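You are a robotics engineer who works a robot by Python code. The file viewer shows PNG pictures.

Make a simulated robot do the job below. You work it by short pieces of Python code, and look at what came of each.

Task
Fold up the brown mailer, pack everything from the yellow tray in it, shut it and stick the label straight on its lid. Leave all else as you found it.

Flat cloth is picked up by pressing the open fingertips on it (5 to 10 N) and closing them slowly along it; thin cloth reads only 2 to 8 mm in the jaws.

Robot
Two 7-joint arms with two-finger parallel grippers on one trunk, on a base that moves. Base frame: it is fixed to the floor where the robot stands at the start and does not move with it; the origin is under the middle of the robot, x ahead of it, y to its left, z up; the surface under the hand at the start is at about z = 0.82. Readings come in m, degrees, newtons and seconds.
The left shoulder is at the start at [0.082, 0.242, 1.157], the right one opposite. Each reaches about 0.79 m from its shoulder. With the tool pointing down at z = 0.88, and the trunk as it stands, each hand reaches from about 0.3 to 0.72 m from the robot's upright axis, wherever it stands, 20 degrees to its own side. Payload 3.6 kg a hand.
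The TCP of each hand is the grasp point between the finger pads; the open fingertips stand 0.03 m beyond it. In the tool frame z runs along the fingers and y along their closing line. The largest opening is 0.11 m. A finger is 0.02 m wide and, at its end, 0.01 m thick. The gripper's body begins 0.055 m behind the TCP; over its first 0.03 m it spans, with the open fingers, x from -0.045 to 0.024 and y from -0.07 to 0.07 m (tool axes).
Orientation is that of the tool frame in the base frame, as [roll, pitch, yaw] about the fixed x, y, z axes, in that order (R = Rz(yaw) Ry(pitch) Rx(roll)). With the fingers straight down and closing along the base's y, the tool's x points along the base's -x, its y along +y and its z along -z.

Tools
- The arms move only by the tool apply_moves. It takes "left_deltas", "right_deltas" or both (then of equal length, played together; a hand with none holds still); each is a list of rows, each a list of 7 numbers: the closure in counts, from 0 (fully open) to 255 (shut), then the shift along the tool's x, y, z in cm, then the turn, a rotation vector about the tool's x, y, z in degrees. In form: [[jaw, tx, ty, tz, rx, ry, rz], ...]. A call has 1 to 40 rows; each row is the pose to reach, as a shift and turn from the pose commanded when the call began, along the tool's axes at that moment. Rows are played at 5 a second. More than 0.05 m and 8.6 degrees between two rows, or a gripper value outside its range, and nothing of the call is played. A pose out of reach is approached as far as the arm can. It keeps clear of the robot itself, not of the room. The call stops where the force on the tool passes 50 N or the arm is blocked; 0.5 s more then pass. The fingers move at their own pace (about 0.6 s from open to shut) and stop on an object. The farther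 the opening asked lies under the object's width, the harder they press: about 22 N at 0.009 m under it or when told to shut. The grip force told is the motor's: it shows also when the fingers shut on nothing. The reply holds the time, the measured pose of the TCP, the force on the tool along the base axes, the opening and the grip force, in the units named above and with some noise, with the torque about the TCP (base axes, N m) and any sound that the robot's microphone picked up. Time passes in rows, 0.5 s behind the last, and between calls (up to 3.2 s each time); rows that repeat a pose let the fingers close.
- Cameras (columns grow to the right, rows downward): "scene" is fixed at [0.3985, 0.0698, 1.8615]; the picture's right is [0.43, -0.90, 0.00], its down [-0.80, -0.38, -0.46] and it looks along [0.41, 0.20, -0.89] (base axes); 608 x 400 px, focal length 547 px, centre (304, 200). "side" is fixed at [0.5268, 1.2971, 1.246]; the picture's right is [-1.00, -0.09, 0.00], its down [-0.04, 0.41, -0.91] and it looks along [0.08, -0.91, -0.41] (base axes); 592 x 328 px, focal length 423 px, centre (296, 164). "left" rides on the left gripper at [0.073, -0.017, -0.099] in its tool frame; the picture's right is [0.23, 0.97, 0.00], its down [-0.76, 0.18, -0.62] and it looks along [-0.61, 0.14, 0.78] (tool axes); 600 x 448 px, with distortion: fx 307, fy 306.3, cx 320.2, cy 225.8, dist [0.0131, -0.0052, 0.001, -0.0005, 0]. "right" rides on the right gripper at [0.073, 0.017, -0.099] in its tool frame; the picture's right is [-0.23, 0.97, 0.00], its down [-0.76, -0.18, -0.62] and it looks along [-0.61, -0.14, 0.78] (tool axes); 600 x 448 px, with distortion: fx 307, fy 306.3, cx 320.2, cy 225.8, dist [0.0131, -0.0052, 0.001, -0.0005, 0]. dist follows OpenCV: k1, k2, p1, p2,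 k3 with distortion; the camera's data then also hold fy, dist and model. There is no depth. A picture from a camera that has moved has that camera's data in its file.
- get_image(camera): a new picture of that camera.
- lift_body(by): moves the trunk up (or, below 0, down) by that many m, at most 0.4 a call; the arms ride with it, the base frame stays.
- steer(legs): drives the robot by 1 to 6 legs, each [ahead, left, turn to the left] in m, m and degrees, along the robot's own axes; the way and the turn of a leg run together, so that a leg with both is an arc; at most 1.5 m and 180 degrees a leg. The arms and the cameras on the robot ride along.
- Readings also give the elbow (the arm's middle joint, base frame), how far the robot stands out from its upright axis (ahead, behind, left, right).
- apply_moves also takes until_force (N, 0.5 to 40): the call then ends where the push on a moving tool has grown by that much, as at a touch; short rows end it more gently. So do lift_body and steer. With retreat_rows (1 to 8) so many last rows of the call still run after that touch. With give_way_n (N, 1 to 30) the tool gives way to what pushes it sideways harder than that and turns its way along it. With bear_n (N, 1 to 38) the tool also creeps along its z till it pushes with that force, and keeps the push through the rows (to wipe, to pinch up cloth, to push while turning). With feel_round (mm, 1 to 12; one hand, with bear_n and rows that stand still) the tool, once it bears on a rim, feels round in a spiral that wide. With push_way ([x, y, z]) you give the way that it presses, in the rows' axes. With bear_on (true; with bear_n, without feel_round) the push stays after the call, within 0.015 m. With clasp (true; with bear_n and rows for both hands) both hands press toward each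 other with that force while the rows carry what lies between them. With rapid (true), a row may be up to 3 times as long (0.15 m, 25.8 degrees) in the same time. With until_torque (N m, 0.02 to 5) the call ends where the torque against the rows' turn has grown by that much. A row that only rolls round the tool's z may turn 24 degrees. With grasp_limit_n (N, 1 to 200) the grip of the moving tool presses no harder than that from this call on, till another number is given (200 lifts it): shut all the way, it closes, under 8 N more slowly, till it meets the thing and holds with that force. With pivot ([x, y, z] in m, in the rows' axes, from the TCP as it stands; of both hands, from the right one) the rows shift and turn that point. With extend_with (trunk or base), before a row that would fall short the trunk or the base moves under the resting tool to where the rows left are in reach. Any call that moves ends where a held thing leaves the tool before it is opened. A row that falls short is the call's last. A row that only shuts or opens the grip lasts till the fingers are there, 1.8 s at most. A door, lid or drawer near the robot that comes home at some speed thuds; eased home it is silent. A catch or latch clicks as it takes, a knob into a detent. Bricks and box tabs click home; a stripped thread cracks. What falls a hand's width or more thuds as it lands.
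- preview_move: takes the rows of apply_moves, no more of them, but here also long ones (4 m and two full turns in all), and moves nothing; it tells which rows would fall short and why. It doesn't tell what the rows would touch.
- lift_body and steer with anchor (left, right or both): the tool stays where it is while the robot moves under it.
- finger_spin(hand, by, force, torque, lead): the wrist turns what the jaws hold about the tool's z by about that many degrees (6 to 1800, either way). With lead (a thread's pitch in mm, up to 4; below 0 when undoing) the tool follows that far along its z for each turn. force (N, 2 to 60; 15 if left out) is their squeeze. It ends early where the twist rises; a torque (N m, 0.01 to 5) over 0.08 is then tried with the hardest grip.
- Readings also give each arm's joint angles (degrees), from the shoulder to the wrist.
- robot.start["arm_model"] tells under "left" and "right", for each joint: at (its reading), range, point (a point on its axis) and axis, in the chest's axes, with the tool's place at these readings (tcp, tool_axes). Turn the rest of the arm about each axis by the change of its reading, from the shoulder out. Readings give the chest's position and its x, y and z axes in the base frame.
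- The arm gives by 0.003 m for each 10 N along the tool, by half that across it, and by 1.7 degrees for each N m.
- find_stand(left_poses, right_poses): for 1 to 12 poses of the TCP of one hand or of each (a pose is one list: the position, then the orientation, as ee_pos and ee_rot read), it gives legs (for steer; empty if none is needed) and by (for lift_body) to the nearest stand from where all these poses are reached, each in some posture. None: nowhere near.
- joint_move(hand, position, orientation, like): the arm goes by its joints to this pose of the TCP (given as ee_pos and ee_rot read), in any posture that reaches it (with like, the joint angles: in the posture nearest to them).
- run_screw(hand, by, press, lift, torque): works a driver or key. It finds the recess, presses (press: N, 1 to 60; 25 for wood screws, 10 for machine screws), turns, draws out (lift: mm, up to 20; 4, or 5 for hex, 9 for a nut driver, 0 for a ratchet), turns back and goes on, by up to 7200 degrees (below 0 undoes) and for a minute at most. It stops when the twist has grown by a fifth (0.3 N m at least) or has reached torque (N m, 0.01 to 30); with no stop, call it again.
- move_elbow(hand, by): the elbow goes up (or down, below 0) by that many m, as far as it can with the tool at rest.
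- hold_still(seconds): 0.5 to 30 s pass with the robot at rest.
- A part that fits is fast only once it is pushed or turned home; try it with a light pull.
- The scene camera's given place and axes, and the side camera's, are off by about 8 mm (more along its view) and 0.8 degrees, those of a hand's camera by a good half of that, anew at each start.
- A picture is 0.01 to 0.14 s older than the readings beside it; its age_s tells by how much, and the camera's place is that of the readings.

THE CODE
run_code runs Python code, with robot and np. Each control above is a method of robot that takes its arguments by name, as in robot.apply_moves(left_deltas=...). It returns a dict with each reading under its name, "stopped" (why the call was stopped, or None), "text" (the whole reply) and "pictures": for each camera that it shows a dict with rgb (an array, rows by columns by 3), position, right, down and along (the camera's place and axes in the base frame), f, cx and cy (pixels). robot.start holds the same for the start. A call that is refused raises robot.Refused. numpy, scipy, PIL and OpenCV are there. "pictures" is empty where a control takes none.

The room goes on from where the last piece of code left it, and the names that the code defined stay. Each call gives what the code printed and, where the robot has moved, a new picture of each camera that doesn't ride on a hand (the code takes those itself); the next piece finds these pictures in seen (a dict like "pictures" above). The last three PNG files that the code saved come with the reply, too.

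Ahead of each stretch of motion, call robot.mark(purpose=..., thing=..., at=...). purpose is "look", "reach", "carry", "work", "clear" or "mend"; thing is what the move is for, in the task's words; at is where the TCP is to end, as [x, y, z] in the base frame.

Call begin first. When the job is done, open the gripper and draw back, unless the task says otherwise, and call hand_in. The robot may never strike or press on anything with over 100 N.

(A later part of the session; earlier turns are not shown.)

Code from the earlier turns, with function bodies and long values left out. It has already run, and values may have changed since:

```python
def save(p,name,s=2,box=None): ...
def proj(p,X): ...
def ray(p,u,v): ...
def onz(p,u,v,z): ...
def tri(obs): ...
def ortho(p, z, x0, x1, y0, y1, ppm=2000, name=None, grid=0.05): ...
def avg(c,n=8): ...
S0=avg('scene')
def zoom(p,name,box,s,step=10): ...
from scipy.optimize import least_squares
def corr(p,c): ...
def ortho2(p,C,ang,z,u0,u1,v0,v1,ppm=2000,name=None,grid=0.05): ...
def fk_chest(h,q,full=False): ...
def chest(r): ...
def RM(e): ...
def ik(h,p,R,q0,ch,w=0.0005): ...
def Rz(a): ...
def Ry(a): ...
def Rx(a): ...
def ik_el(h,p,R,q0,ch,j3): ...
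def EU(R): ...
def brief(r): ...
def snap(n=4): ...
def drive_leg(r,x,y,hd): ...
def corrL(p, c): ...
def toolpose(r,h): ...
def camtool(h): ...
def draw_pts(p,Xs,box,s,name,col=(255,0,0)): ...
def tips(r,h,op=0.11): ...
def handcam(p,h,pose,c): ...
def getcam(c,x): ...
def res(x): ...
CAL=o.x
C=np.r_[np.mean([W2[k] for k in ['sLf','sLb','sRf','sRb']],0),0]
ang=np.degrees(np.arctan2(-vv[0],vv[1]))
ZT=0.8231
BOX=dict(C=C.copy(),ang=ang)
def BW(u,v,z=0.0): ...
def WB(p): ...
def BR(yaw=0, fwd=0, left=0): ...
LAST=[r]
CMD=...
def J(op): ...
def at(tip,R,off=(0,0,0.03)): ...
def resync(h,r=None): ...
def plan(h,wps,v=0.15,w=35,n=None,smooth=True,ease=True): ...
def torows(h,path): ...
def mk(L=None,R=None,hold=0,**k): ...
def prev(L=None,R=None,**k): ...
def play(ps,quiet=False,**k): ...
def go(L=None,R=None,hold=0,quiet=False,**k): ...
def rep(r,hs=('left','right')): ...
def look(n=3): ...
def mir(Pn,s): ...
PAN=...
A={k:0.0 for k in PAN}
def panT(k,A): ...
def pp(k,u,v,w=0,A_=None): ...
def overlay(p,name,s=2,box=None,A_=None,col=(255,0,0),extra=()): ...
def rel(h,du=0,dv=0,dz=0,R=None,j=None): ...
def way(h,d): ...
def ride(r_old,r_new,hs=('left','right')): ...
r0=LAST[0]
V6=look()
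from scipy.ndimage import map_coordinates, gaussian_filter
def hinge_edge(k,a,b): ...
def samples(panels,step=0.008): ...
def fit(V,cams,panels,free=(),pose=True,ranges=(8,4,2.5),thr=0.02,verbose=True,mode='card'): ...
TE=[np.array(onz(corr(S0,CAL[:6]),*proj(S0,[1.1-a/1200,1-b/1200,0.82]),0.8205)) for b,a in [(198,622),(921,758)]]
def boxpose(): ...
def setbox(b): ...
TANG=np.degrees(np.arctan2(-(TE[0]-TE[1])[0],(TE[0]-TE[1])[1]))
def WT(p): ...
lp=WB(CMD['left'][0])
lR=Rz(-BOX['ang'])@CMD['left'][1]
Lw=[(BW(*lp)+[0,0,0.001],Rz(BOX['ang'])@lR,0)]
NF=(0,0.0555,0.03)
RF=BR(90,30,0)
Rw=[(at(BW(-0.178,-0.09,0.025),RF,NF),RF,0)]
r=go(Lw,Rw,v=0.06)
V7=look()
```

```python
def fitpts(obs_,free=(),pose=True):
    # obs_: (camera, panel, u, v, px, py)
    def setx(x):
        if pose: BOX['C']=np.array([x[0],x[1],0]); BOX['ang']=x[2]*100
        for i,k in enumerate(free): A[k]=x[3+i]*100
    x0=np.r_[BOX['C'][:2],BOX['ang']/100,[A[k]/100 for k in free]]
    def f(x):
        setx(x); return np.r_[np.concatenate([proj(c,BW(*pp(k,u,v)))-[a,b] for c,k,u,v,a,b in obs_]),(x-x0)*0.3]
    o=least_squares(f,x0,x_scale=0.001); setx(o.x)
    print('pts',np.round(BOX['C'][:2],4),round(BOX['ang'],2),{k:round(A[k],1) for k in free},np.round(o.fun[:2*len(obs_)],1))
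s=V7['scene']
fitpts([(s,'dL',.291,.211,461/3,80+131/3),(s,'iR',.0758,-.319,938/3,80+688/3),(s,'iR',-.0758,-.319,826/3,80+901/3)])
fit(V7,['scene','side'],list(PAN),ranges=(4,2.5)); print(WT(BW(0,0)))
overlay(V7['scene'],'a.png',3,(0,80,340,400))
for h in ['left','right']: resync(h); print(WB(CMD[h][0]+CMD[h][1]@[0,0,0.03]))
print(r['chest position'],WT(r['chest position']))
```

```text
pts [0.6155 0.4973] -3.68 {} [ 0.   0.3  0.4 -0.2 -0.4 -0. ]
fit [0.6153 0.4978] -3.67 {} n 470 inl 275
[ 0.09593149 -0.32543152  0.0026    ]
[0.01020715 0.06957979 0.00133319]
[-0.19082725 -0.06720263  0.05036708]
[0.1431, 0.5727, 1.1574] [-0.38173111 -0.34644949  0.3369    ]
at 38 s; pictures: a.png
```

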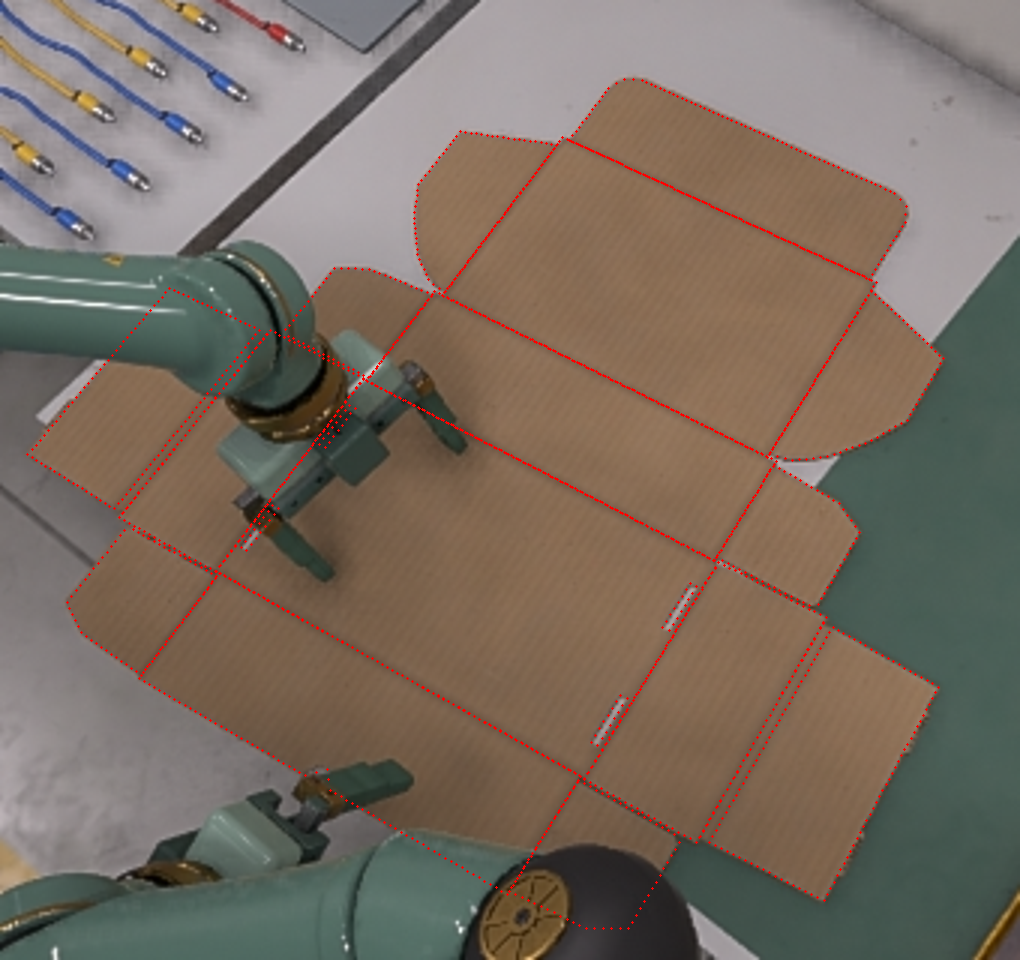

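```python
RL=BR(-90,0,-12); RF=BR(90,30,0); j=J(0.07)
Lw=[rel('left',dz=0.005),(at(BW(0.04,0.075,0.006),RL),RL,j),(at(BW(0.04,0.075,0.0035),RL),RL,j)]
Rw=[(at(BW(-0.195,-0.07,-0.018),RF,NF),RF,0),(at(BW(-0.161,-0.07,-0.024),RF,NF),RF,0)]
robot.mark(purpose='reach',thing='brown mailer: under the front wall edge',at=Rw[-1][0].tolist())
r=go(Lw,Rw,v=0.1)
robot.mark(purpose='work',thing='brown mailer: hold the base down',at=CMD['left'][0].tolist())
r=go(L=[rel('left')],n=5,bear_n=15,bear_on=True,push_way=way('left',(0,0,-1)))
def ftip(th):
    t=np.radians(th)
    if th<=60:
        e=np.array([-0.082-0.083*np.cos(t),0.083*np.sin(t)-0.001])+0.02*np.array([0.5,-0.866])
    else: e=np.array([-0.082-0.063*np.cos(t)-0.001*np.sin(t),0.063*np.sin(t)-0.001*np.cos(t)])
    return (at(BW(e[0],-0.07,e[1]),RF,NF),RF,0)
robot.mark(purpose='work',thing='brown mailer: fold the front wall up',at=ftip(90)[0].tolist())
r=go(R=[ftip(t) for t in [0,15,30,45,60,75,90]],v=0.07,hold=3)
V8=look(); A['F']=90
overlay(V8['side'],'a.png',4,(130,100,400,300)); overlay(V8['right'],'b.png',1.5)
```

```text
t 39.5 stopped: None
  left tip(uvz) [0.0402 0.0762 0.0043] err mm [0.4 1.3 0.8] deg 0.5 F [0.7 0.2 0.9] T [-0.02  0.03  0.  ] op 0.0705 g 0.0 q [ 89.  23. -93.  74. 113. -83.  -9.]
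  right tip(uvz) [-0.1145 -0.0702  0.0045] err mm [-1.5 -0.2  0.8] deg 0.2 F [ 0.6 -0.4 -0.2] T [ 0.01 -0.01  0.01] op 0.1101 g 0.0 q [ 100.   24. -120.  127.   67.  -90.   48.]
  > left joints allow a turn about the tool's z of: [170.0, -210.0]
  > right joints allow a turn about the tool's z of: [190.0, -240.0]
t 40.6 stopped: None
  left tip(uvz) [0.0414 0.0755 0.0015] err mm [0.2 0.6 5. ] deg 0.0 F [ 1.2  0.8 17. ] T [ 0.11  0.05 -0.03] op 0.0699 g 0.0 q [ 88.  23. -93.  74. 112. -83. -10.]
  right tip(uvz) [-0.1134 -0.0702  0.0043] err mm [-0.5 -0.1  0.6] deg 0.2 F [ 0.   0.8 -0.4] T [-0.02 -0.   -0.03] op 0.1101 g 0.1 q [ 100.   24. -120.  127.   67.  -90.   48.]
  > left_mean force: [0.43, 1.06, 12.75]
  > left_still pressing with: 15
  > right_mean force: [0.01, 0.0, 0.31]
  > left joints allow a turn about the tool's z of: [160.0, -210.0]
t 43.5 stopped: None
  left tip(uvz) [0.0421 0.0751 0.0015] err mm [0.7 0.2 5. ] deg 0.4 F [ 3.4  0.  14.9] T [0.05 0.06 0.15] op 0.0699 g 0.1 q [ 88.  23. -93.  74. 112. -83.  -9.]
  right tip(uvz) [-0.037  -0.0694  0.0924] err mm [-1.9  0.7  1.8] deg 0.5 F [-4.2 -2.9  1.2] T [-0.17  0.21  0.07] op 0.1101 g 0.1 q [ 110.   26. -110.  117.   85.  -84.   28.]
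  > left_mean force: [2.94, -0.25, 14.21]
  > left_still pressing with: 15
  > right_mean force: [-4.57, -1.86, 0.87]
  > right joints allow a turn about the tool's z of: [140.0, -200.0]
at 44 s; pictures: scene, side, a.png, b.png
```

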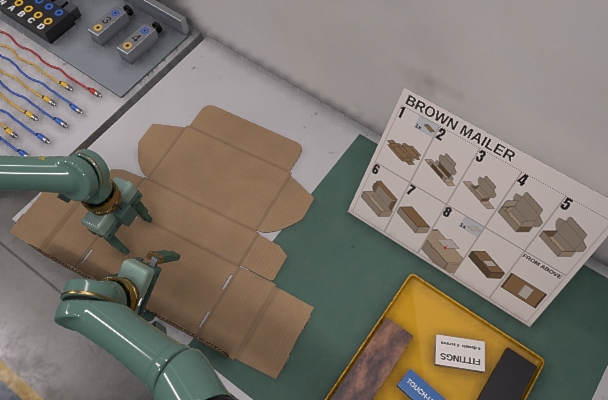

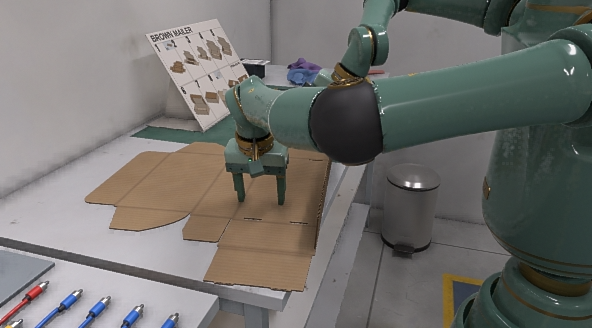

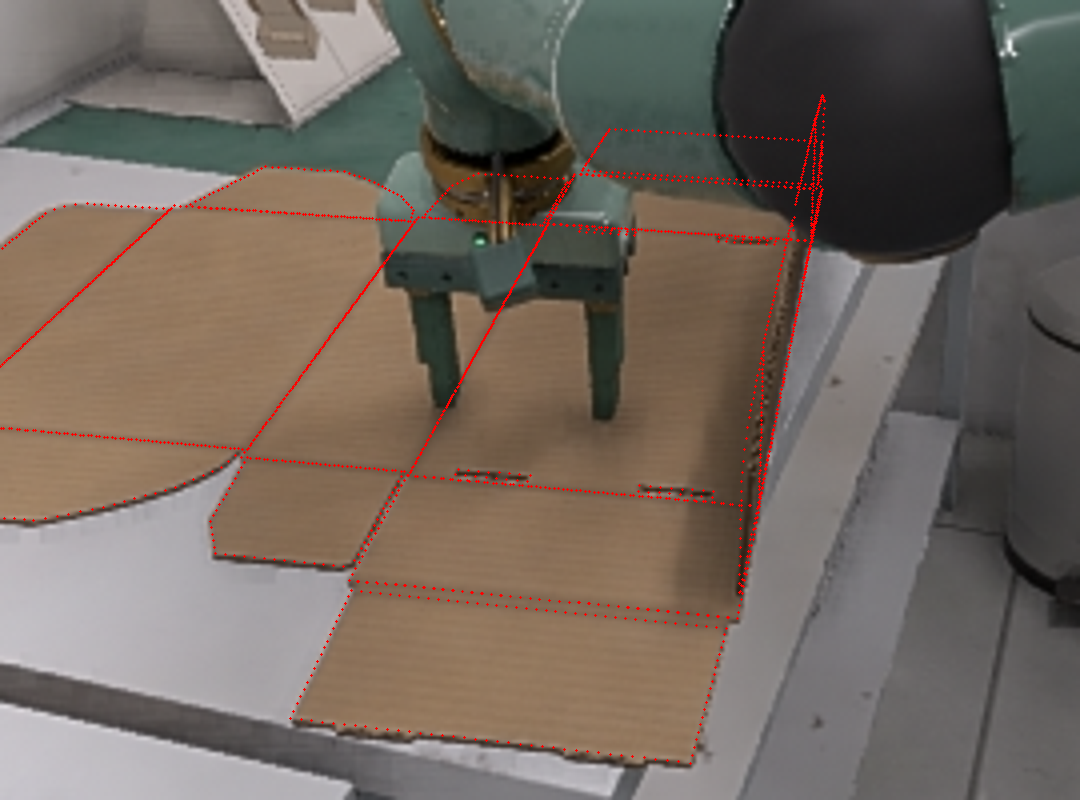

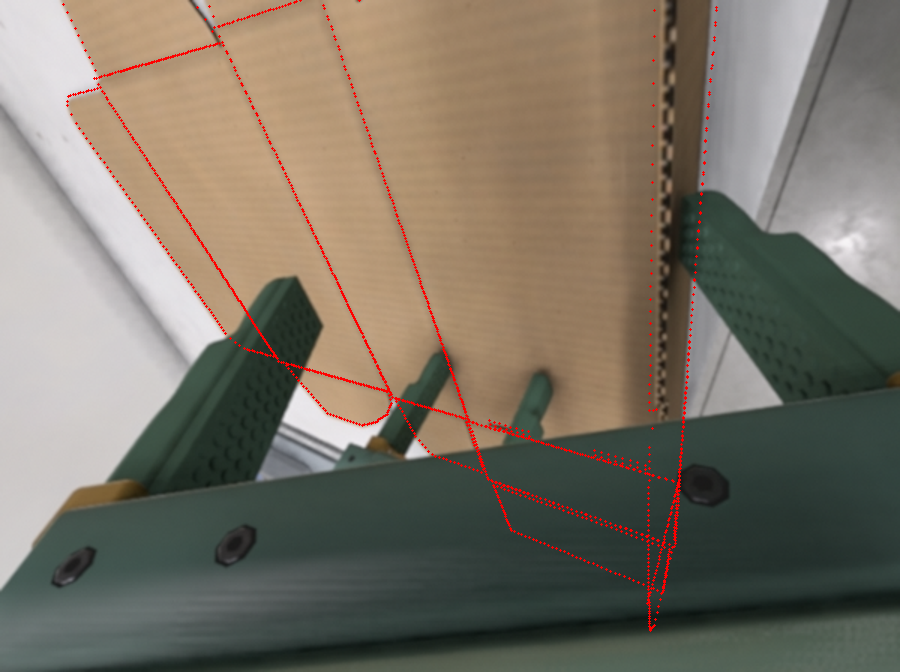

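```python
robot.mark(purpose='work',thing='brown mailer: set the front crease',at=ftip(125)[0].tolist())
r=go(R=[ftip(t) for t in [102,114,125]],v=0.06,hold=3)
r=go(R=[ftip(t) for t in [114,102,90,78]],v=0.08,hold=3)
V9=look()
overlay(V9['side'],'a.png',4,(130,100,400,300)); overlay(V9['right'],'b.png',1.5)
```

```text
t 45.0 stopped: None
  left tip(uvz) [0.0421 0.0752 0.0015] err mm [0.7 0.3 5. ] deg 0.4 F [ 2.4 -0.4 14.4] T [-0.02  0.1   0.11] op 0.0699 g 0.1 q [ 88.  23. -93.  74. 112. -83. -10.]
  right tip(uvz) [-0.0023 -0.0687  0.0813] err mm [-3.5  1.3  1.5] deg 0.4 F [-2.4  0.8  4.5] T [ 0.08  0.24 -0.02] op 0.1101 g 0.0 q [ 107.   24. -109.  108.   83.  -81.   21.]
  > left_mean force: [3.01, -1.06, 14.6]
  > left_still pressing with: 15
  > right_mean force: [-2.01, 0.99, 4.04]
  > right joints allow a turn about the tool's z of: [150.0, -190.0]
t 47.3 stopped: None
  left tip(uvz) [0.0421 0.0752 0.0015] err mm [0.7 0.3 5. ] deg 0.4 F [ 2.5  0.1 14.4] T [0.   0.1  0.17] op 0.0699 g 0.2 q [ 88.  23. -93.  74. 112. -83.  -9.]
  right tip(uvz) [-0.0486 -0.0691  0.09  ] err mm [-0.5  0.9  0.9] deg 0.2 F [-2.1 -0.4  0. ] T [0.02 0.12 0.02] op 0.1101 g 0.1 q [ 110.   26. -111.  120.   84.  -86.   31.]
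  > left_mean force: [2.32, -0.73, 14.44]
  > left_still pressing with: 15
  > right_mean force: [-1.24, 0.29, 0.07]
  > right joints allow a turn about the tool's z of: [140.0, -200.0]
at 47 s; pictures: scene, side, a.png, b.png
```

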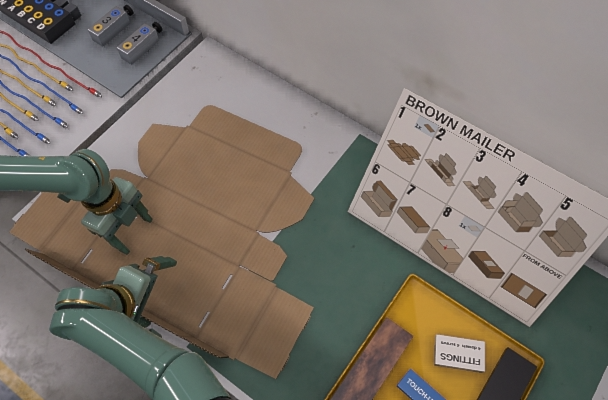

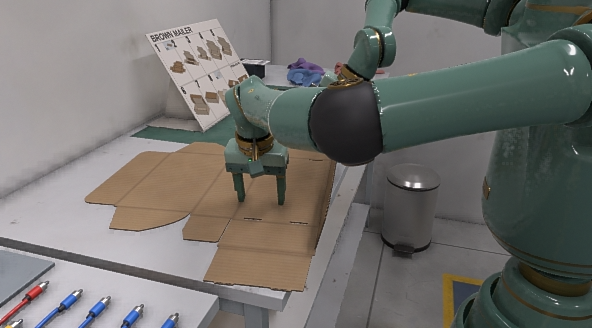

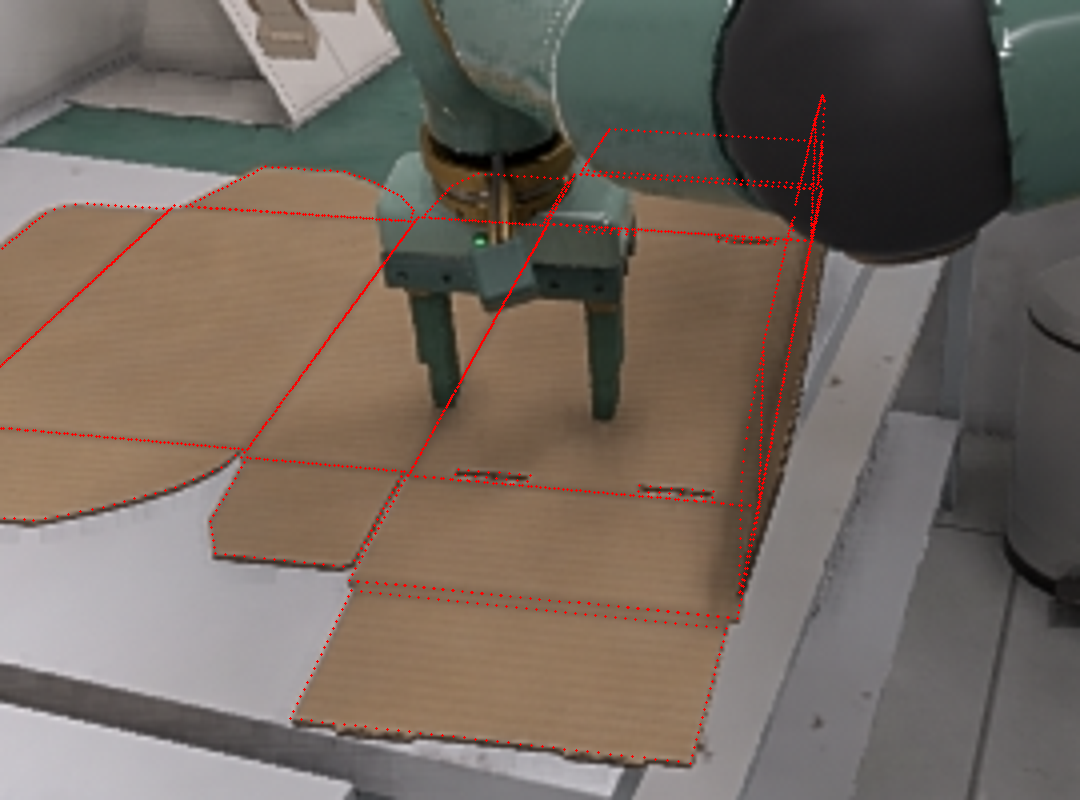

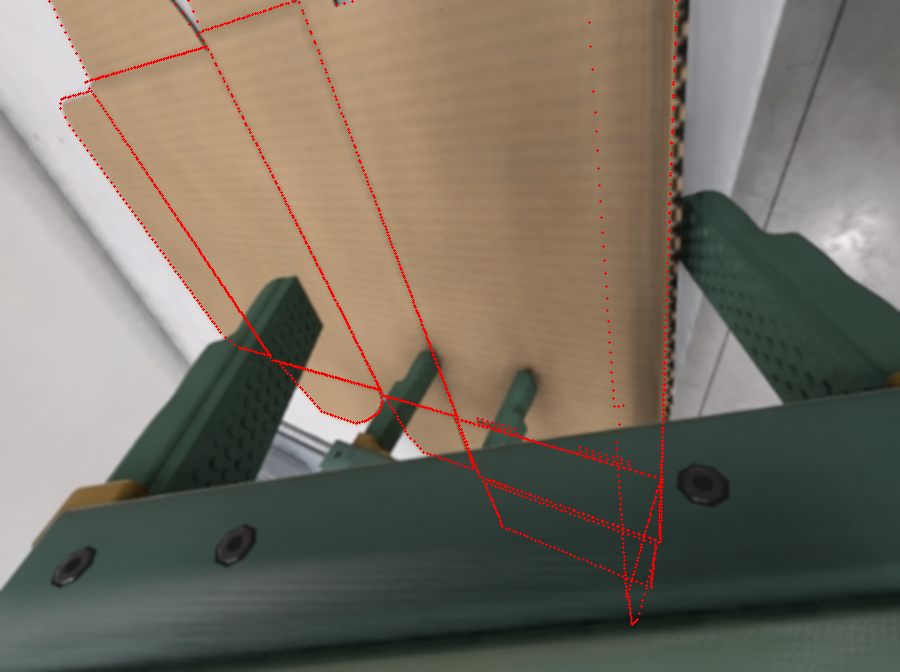

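```python
r=go(R=[ftip(t) for t in [65,52]],v=0.08,hold=2)
V10=look(); A['F']=A_F=65
overlay(V10['side'],'a.png',4,(130,100,400,300)); overlay(V10['right'],'b.png',1.5); overlay(V10['scene'],'c.png',3,(0,80,340,400))
fit(V10,['scene','side','right'],['F','eFL','eFR'],free=['F'],pose=False)
```

```text
t 48.8 stopped: None
  left tip(uvz) [0.042  0.0752 0.0015] err mm [0.7 0.3 5. ] deg 0.3 F [-0.6  0.9 13.8] T [0.06 0.05 0.11] op 0.0699 g 0.1 q [ 89.  23. -93.  75. 112. -83.  -9.]
  right tip(uvz) [-0.0762 -0.0701  0.0757] err mm [-1.2 -0.   0.9] deg 0.2 F [-0.2  0.1  0.3] T [ 0.02 -0.02 -0.01] op 0.1101 g 0.0 q [ 110.   26. -113.  125.   81.  -87.   38.]
  > left_mean force: [1.61, -0.19, 14.22]
  > left_still pressing with: 15
  > right_mean force: [-0.01, -0.12, 0.03]
  > right joints allow a turn about the tool's z of: [130.0, -220.0]
fit [0.6153 0.4978] -3.67 {'F': np.float64(59.4)} n 114 inl 78
at 49 s; pictures: scene, side, a.png, b.png, c.png
```

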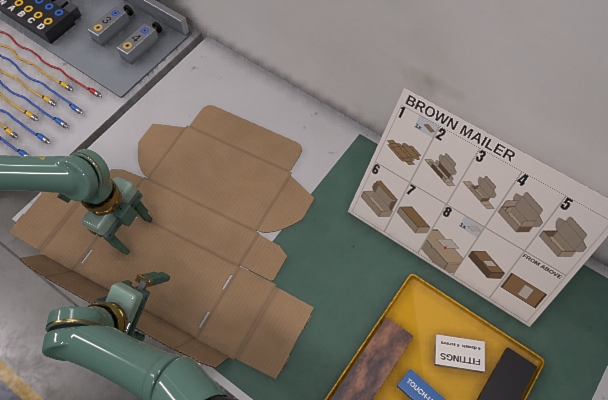

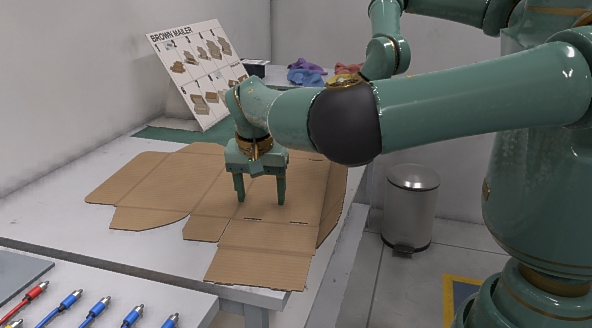

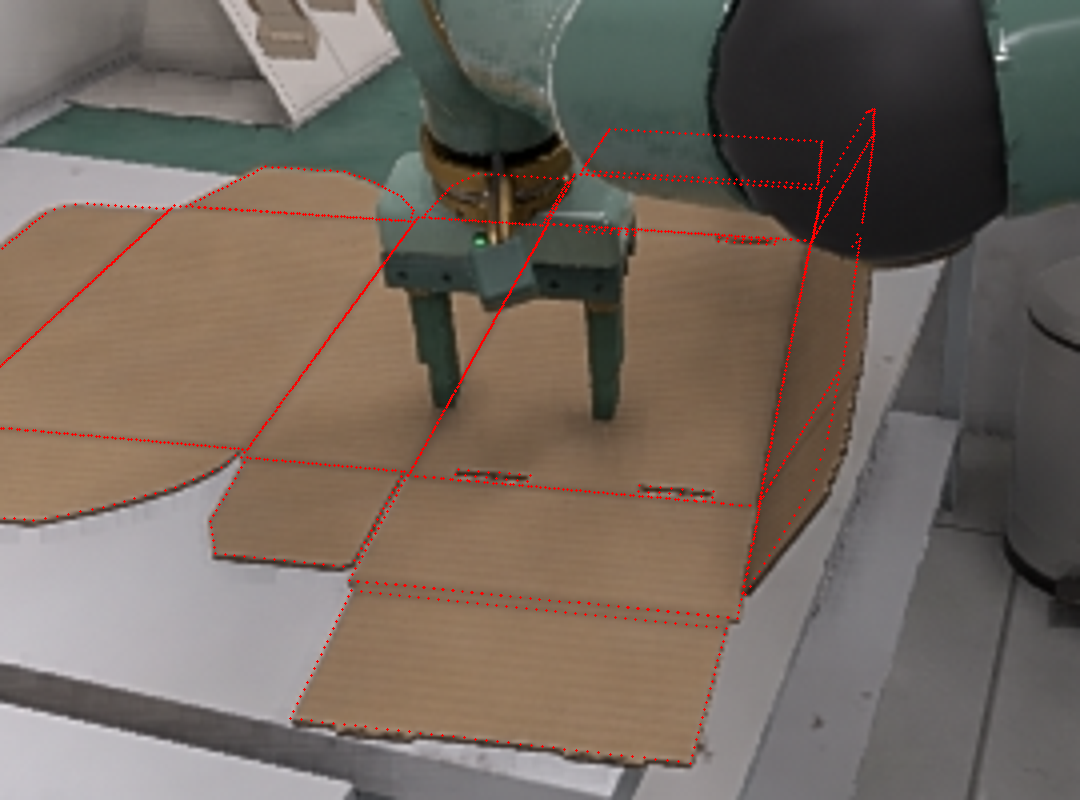

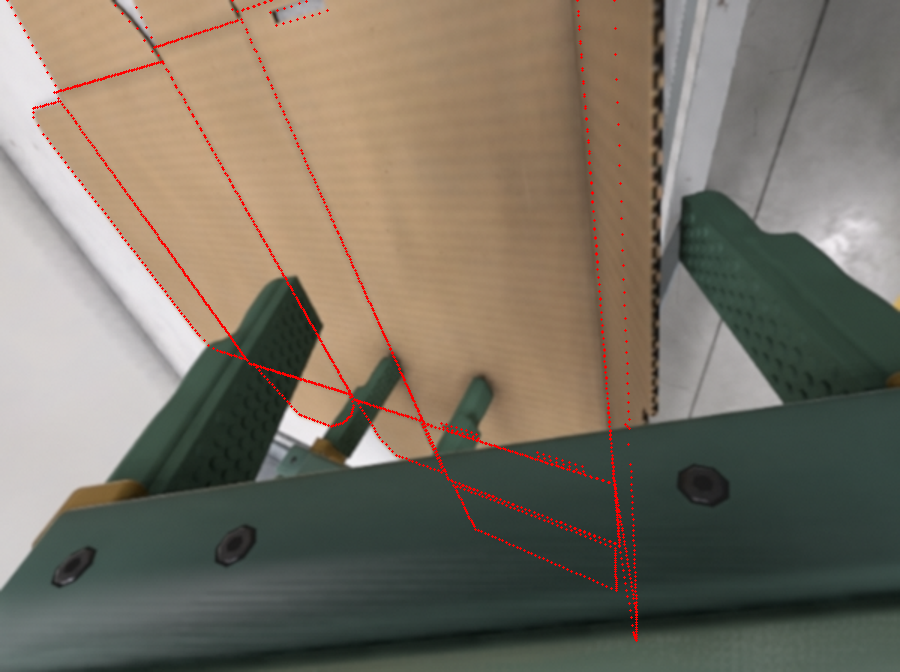

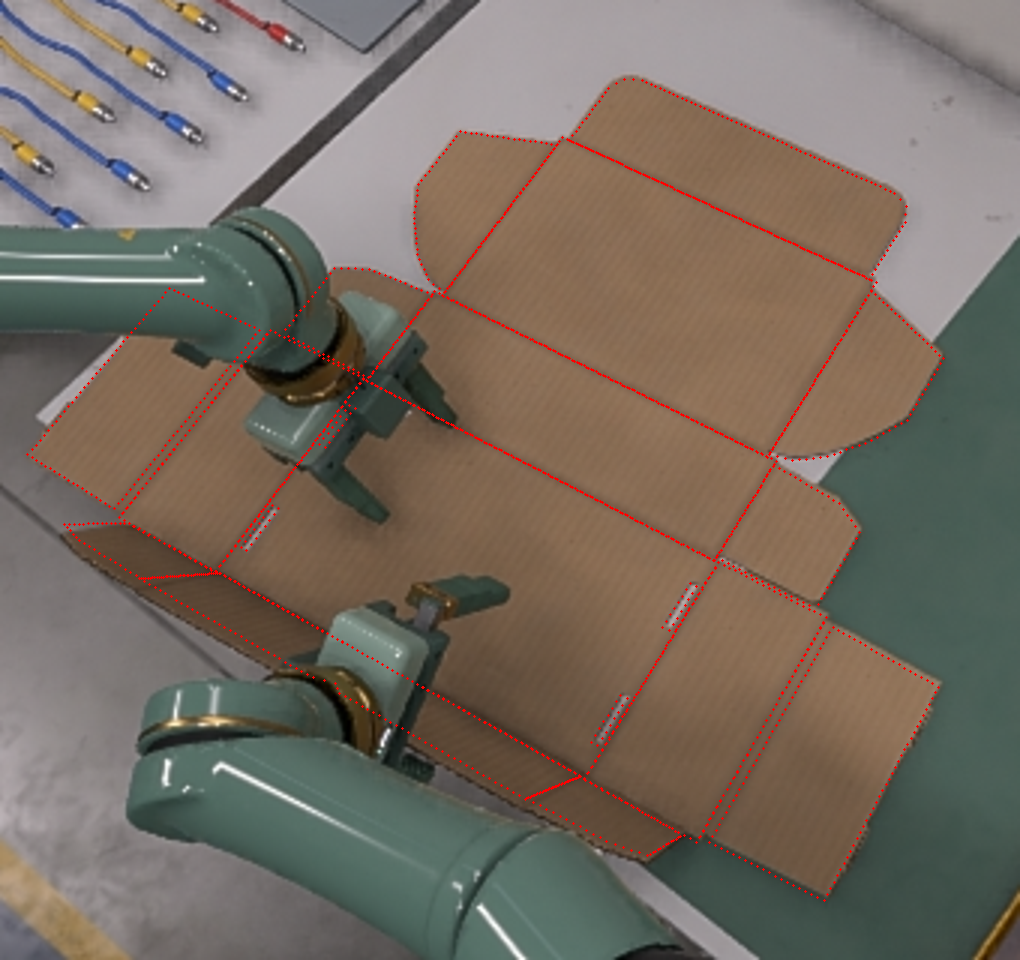

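```python
RL=BR(-90,0,-12); j=J(0.07)
p=toolpose(LAST[0],'left'); CMD['left'][0]=p[0].copy()
robot.mark(purpose='work',thing='brown mailer: hold the base down',at=at(BW(0.068,0.07,0.002),RL).tolist())
r=go(L=[rel('left',dz=0.005),(at(BW(0.068,0.07,0.006),RL),RL,j),(at(BW(0.068,0.07,0.0035),RL),RL,j)],v=0.07,quiet=True)
r=go(L=[rel('left')],n=4,bear_n=18,bear_on=True,push_way=way('left',(0,0,-1)))
robot.mark(purpose='work',thing='brown mailer: overfold the front wall',at=ftip(155)[0].tolist())
r=go(R=[ftip(t) for t in [62,78,92,106,120,134,146,156]],v=0.08,hold=2)
for i in range(4):
    r=robot.hold_still(seconds=2.5); LAST[0]=r
    print(r['time'],[ (k,np.round(Rz(-BOX['ang'])@r[k],2)) for k in r if 'mean' in k])
V11=look(); A['F']=155; overlay(V11['side'],'a.png',4,(130,100,400,300))
fit(V11,['scene','side'],['F','eFL','eFR'],free=['F'],pose=False,mode='any',ranges=(3,2))
```

```text
t 50.8 stopped: None
  left tip(uvz) [0.0656 0.0699 0.0012] err mm [-0.8  0.8  5.8] deg 0.0 F [-5.4  1.5 19.7] T [ 0.16  0.18 -0.08] op 0.0697 g 0.0 q [ 88.  19. -91.  65. 114. -85. -15.]
  right tip(uvz) [-0.0763 -0.0691  0.0755] err mm [-1.4  1.   0.7] deg 0.2 F [-0.3  0.1  0.2] T [-0.02  0.01  0.04] op 0.1101 g 0.1 q [ 110.   26. -113.  125.   81.  -87.   38.]
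  > left_mean force: [-4.62, 2.05, 16.9]
  > left_still pressing with: 18
  > right_mean force: [0.44, -0.16, 0.28]
  > left joints allow a turn about the tool's z of: [160.0, -210.0]
t 53.3 stopped: None
  left tip(uvz) [0.066  0.0708 0.0018] err mm [-0.6  1.7  6.4] deg 0.2 F [-1.2  2.2 17.8] T [ 0.13  0.17 -0.01] op 0.0697 g 0.2 q [ 88.  19. -91.  65. 114. -85. -15.]
  right tip(uvz) [ 0.0218 -0.0688  0.0597] err mm [-1.2  1.2  5.5] deg 0.4 F [-1.3 -1.6  7.2] T [-0.03  0.28  0.01] op 0.1094 g 0.0 q [ 104.   22. -110.  102.   81.  -77.   16.]
  > left_mean force: [-1.14, 1.42, 17.23]
  > left_still pressing with: 18
  > right_mean force: [-1.3, -0.63, 7.59]
  > right joints allow a turn about the tool's z of: [160.0, -190.0]
55.8 [('left_mean force', array([-1.7 ,  1.97, 18.32])), ('right_mean force', array([-1.53, -0.89,  7.63]))]
58.3 [('left_mean force', array([-1.75,  2.02, 18.26])), ('right_mean force', array([-1.23, -0.82,  7.37]))]
60.8 [('left_mean force', array([-1.71,  2.03, 18.49])), ('right_mean force', array([-1.32, -0.93,  7.26]))]
63.3 [('left_mean force', array([-1.63,  1.89, 18.34])), ('right_mean force', array([-1.2 , -0.88,  7.21]))]
fit [0.6153 0.4978] -3.67 {'F': np.float64(156.0)} n 9 inl 7
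at 63 s; pictures: scene, side, a.png
```

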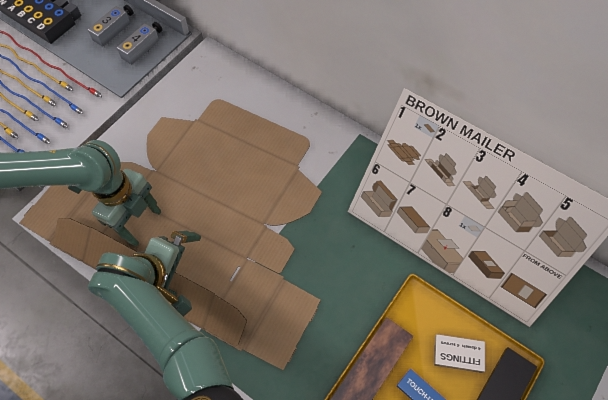

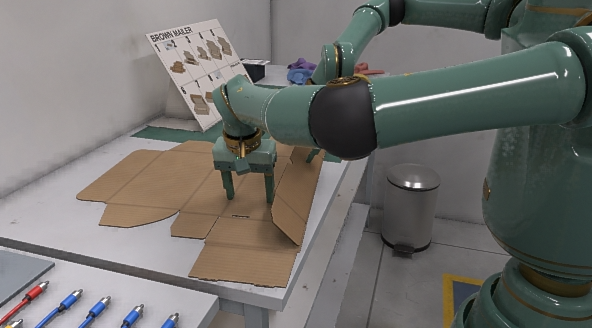

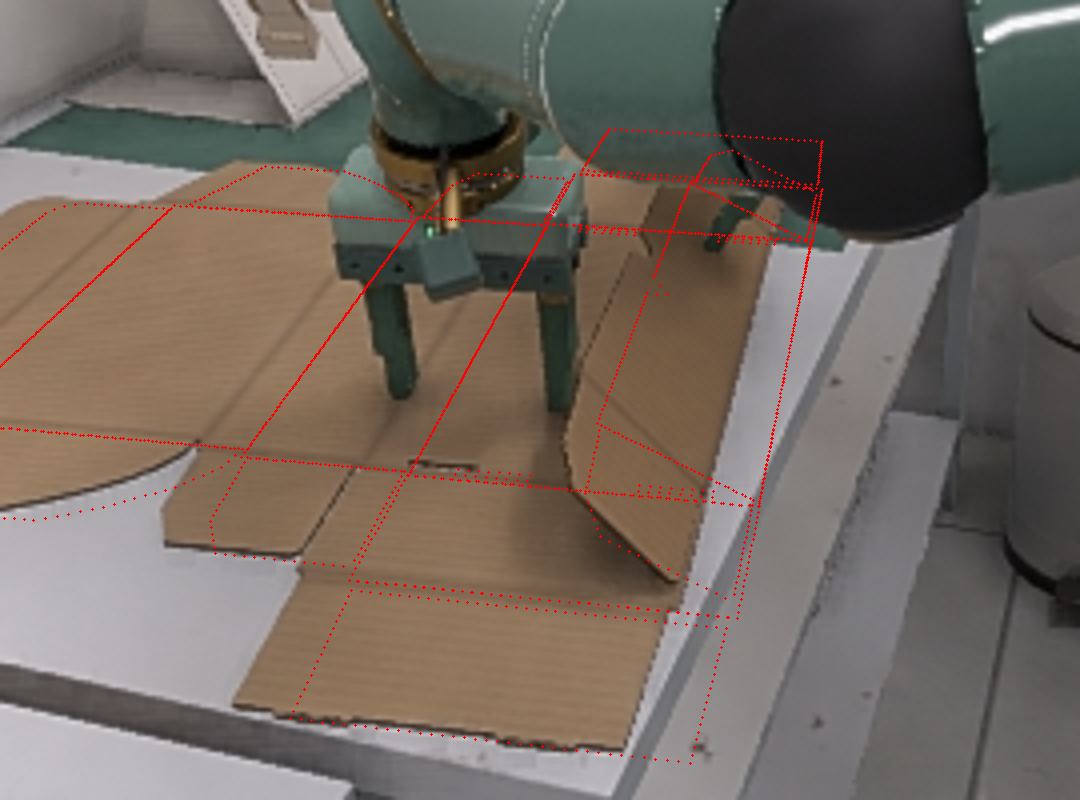

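```python
BOX['C']=BW(0.026,-0.005); 
flat=[k for k in PAN if k not in('F','eFL','eFR')]
fit(V11,['scene','side'],flat,ranges=(6,4,2.5))
fitpts([(V11['side'],'eFL',-.146,.222,130+571/4,100+487/4),(V11['side'],'eFL',-.158,.199,130+565/4,100+440/4)],free=['F'],pose=False)
overlay(V11['side'],'a.png',4,(130,100,400,300)); overlay(V11['right'],'b.png',1.5)
p,R=toolpose(LAST[0],'right'); print(WB(p+R@NF)); p,R=toolpose(LAST[0],'left'); print(WB(p+R@[0,0,0.03]))
```

```text
fit [0.64   0.4904] -3.71 {} n 381 inl 276
pts [0.64   0.4904] -3.71 {'F': np.float64(134.6)} [ 0.5  0.4 -0.1  0.1]
[-0.05130053 -0.06295493  0.03204318]
[0.04081963 0.07665195 0.00176655]
at 63 s; pictures: a.png, b.png
```

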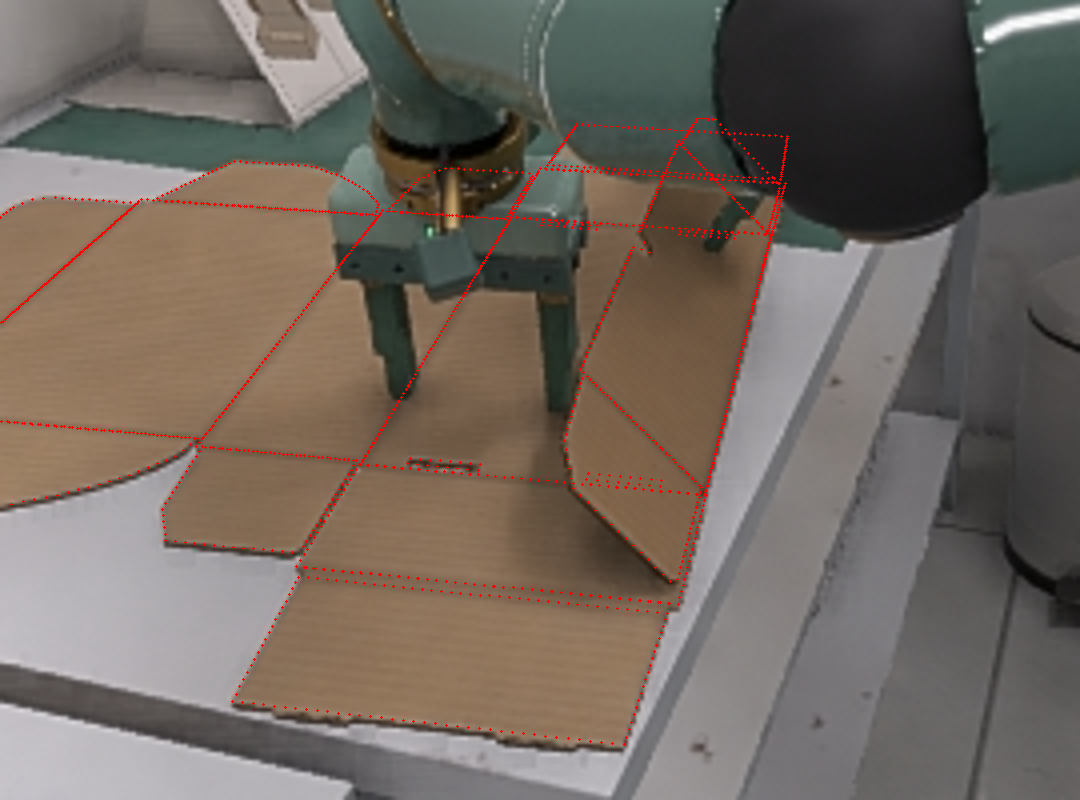

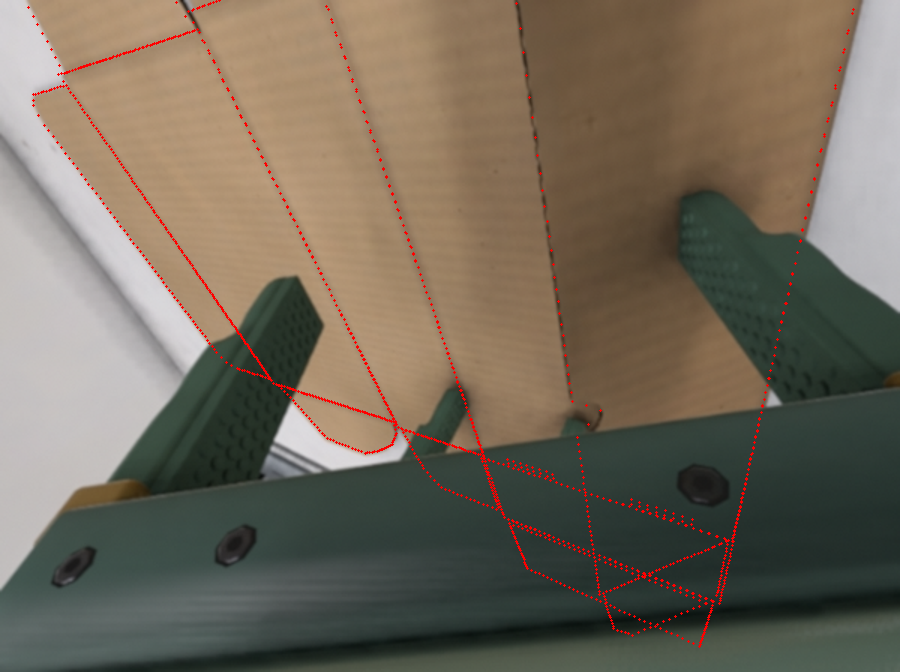

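```python
resync('left'); resync('right')
robot.mark(purpose='clear',thing='brown mailer',at=rel('left',dz=0.07,dv=0.04)[0].tolist())
r=go(L=[rel('left',dz=0.02),rel('left',dz=0.07,dv=0.04,du=0.02)],quiet=True); resync('left')
RF=CMD['right'][1]; vF=-0.063
def ftip2(th,rad):
    t=np.radians(th); return (at(BW(-0.082-rad*np.cos(t)-0.001*np.sin(t),vF,rad*np.sin(t)-0.001*np.cos(t)),RF,NF),RF,0)
robot.mark(purpose='work',thing='brown mailer: overfold the front wall',at=ftip2(156,0.05)[0].tolist())
r=go(R=[ftip2(147,0.047),ftip2(158,0.05)],v=0.03,hold=3)
V12=look(); A['F']=154
overlay(V12['side'],'a.png',4,(130,100,400,300))
p,R=toolpose(LAST[0],'right'); print(WB(p+R@NF))
```

```text
t 66.8 stopped: None
  left tip(uvz) [0.0608 0.1149 0.0626] err mm [-0.2 -1.   1. ] deg 0.1 F [-1.   0.7  0.1] T [-0.03 -0.02  0.03] op 0.07 g 0.0 q [ 94.  24. -88.  66. 121. -93. -15.]
  right tip(uvz) [ 0.0104 -0.0637  0.0531] err mm [-1.3 -0.9  6.2] deg 1.1 F [-7.6 -1.3 21.5] T [-0.04  1.08  0.03] op 0.1087 g 0.0 q [ 103.   21. -109.   97.   82.  -76.   12.]
  > left_mean force: [-0.01, 0.19, 0.39]
  > right_mean force: [-6.41, -0.78, 22.4]
  > right joints allow a turn about the tool's z of: [160.0, -190.0]
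[-0.03833505 -0.06387942  0.02649311]
at 67 s; pictures: scene, side, a.png
```

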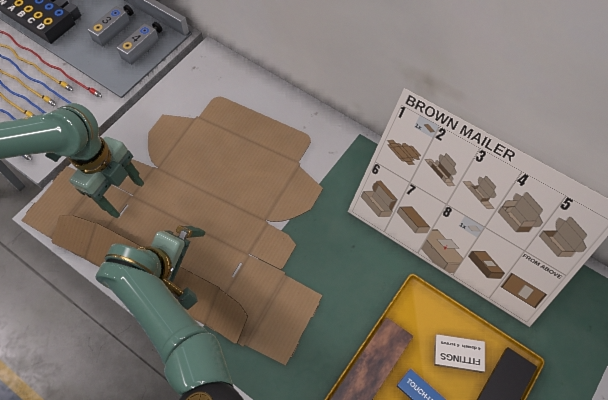

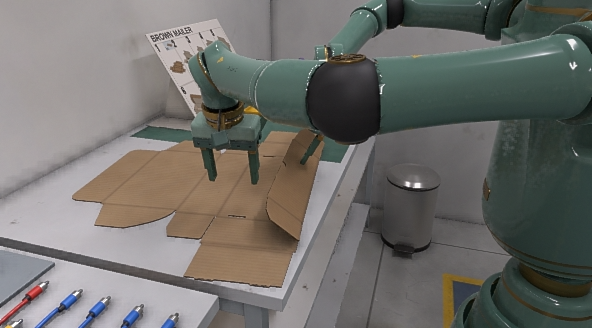

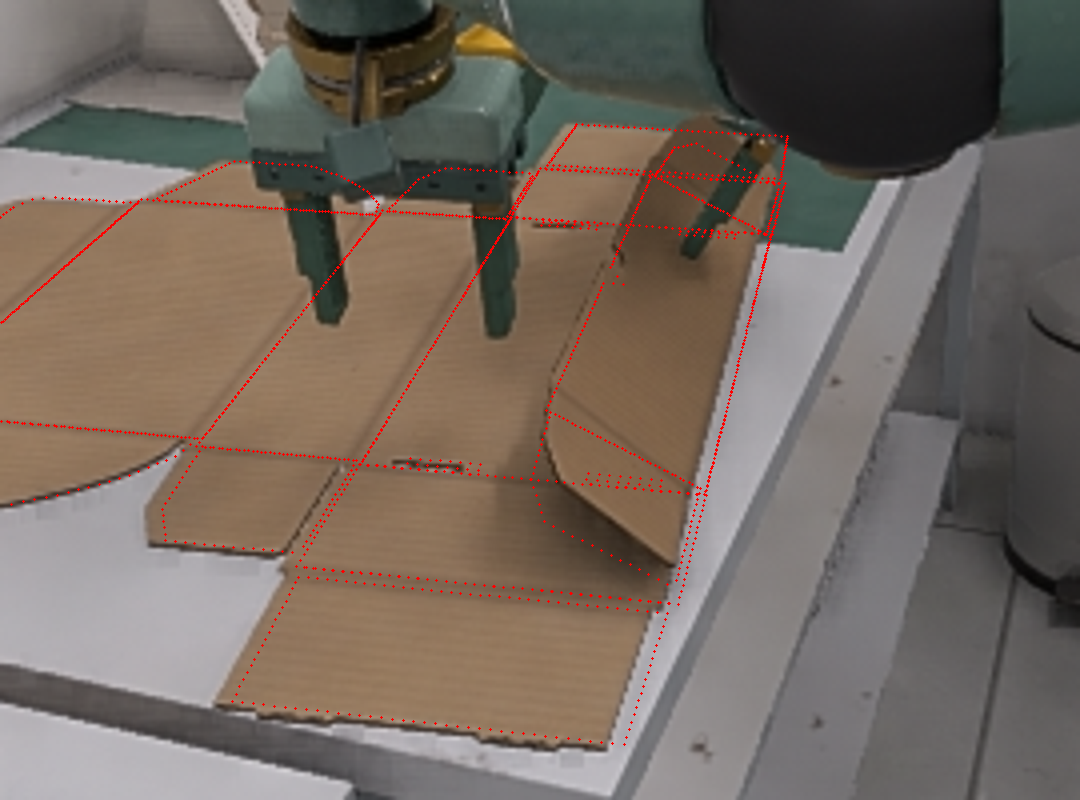

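```python
BOX['C']=BW(0.009,0); fit(V12,['scene','side'],flat,ranges=(4,2.5))
A['F']=143; A['eFL']=-10; A['eFR']=-10
fitpts([(V12['side'],'eFL',-.146,.222,130+560/4,100+482/4),(V12['side'],'eFL',-.088,.222,130+672/4,100+566/4),(V12['side'],'F',-.164,.145,130+550/4,100+384/4),(V12['side'],'F',-.164,.01,130+612/4,100+256/4)],free=['F','eFL'],pose=False)
overlay(V12['side'],'a.png',7,(240,120,340,260)); overlay(V12['right'],'b.png',1.5); overlay(V12['scene'],'c.png',4,(10,180,300,370))
p,R=toolpose(LAST[0],'right'); print(WB(p+R@NF))
```

```text
fit [0.6481 0.4904] -3.37 {} n 436 inl 295
pts [0.6481 0.4904] -3.37 {'F': np.float64(140.9), 'eFL': np.float64(-7.7)} [ 0.3 -0.2 -0.7 -0.2  0.4 -0.7 -1.3  0.3]
[-0.04683578 -0.06420957  0.02649311]
at 67 s; pictures: a.png, b.png, c.png
```

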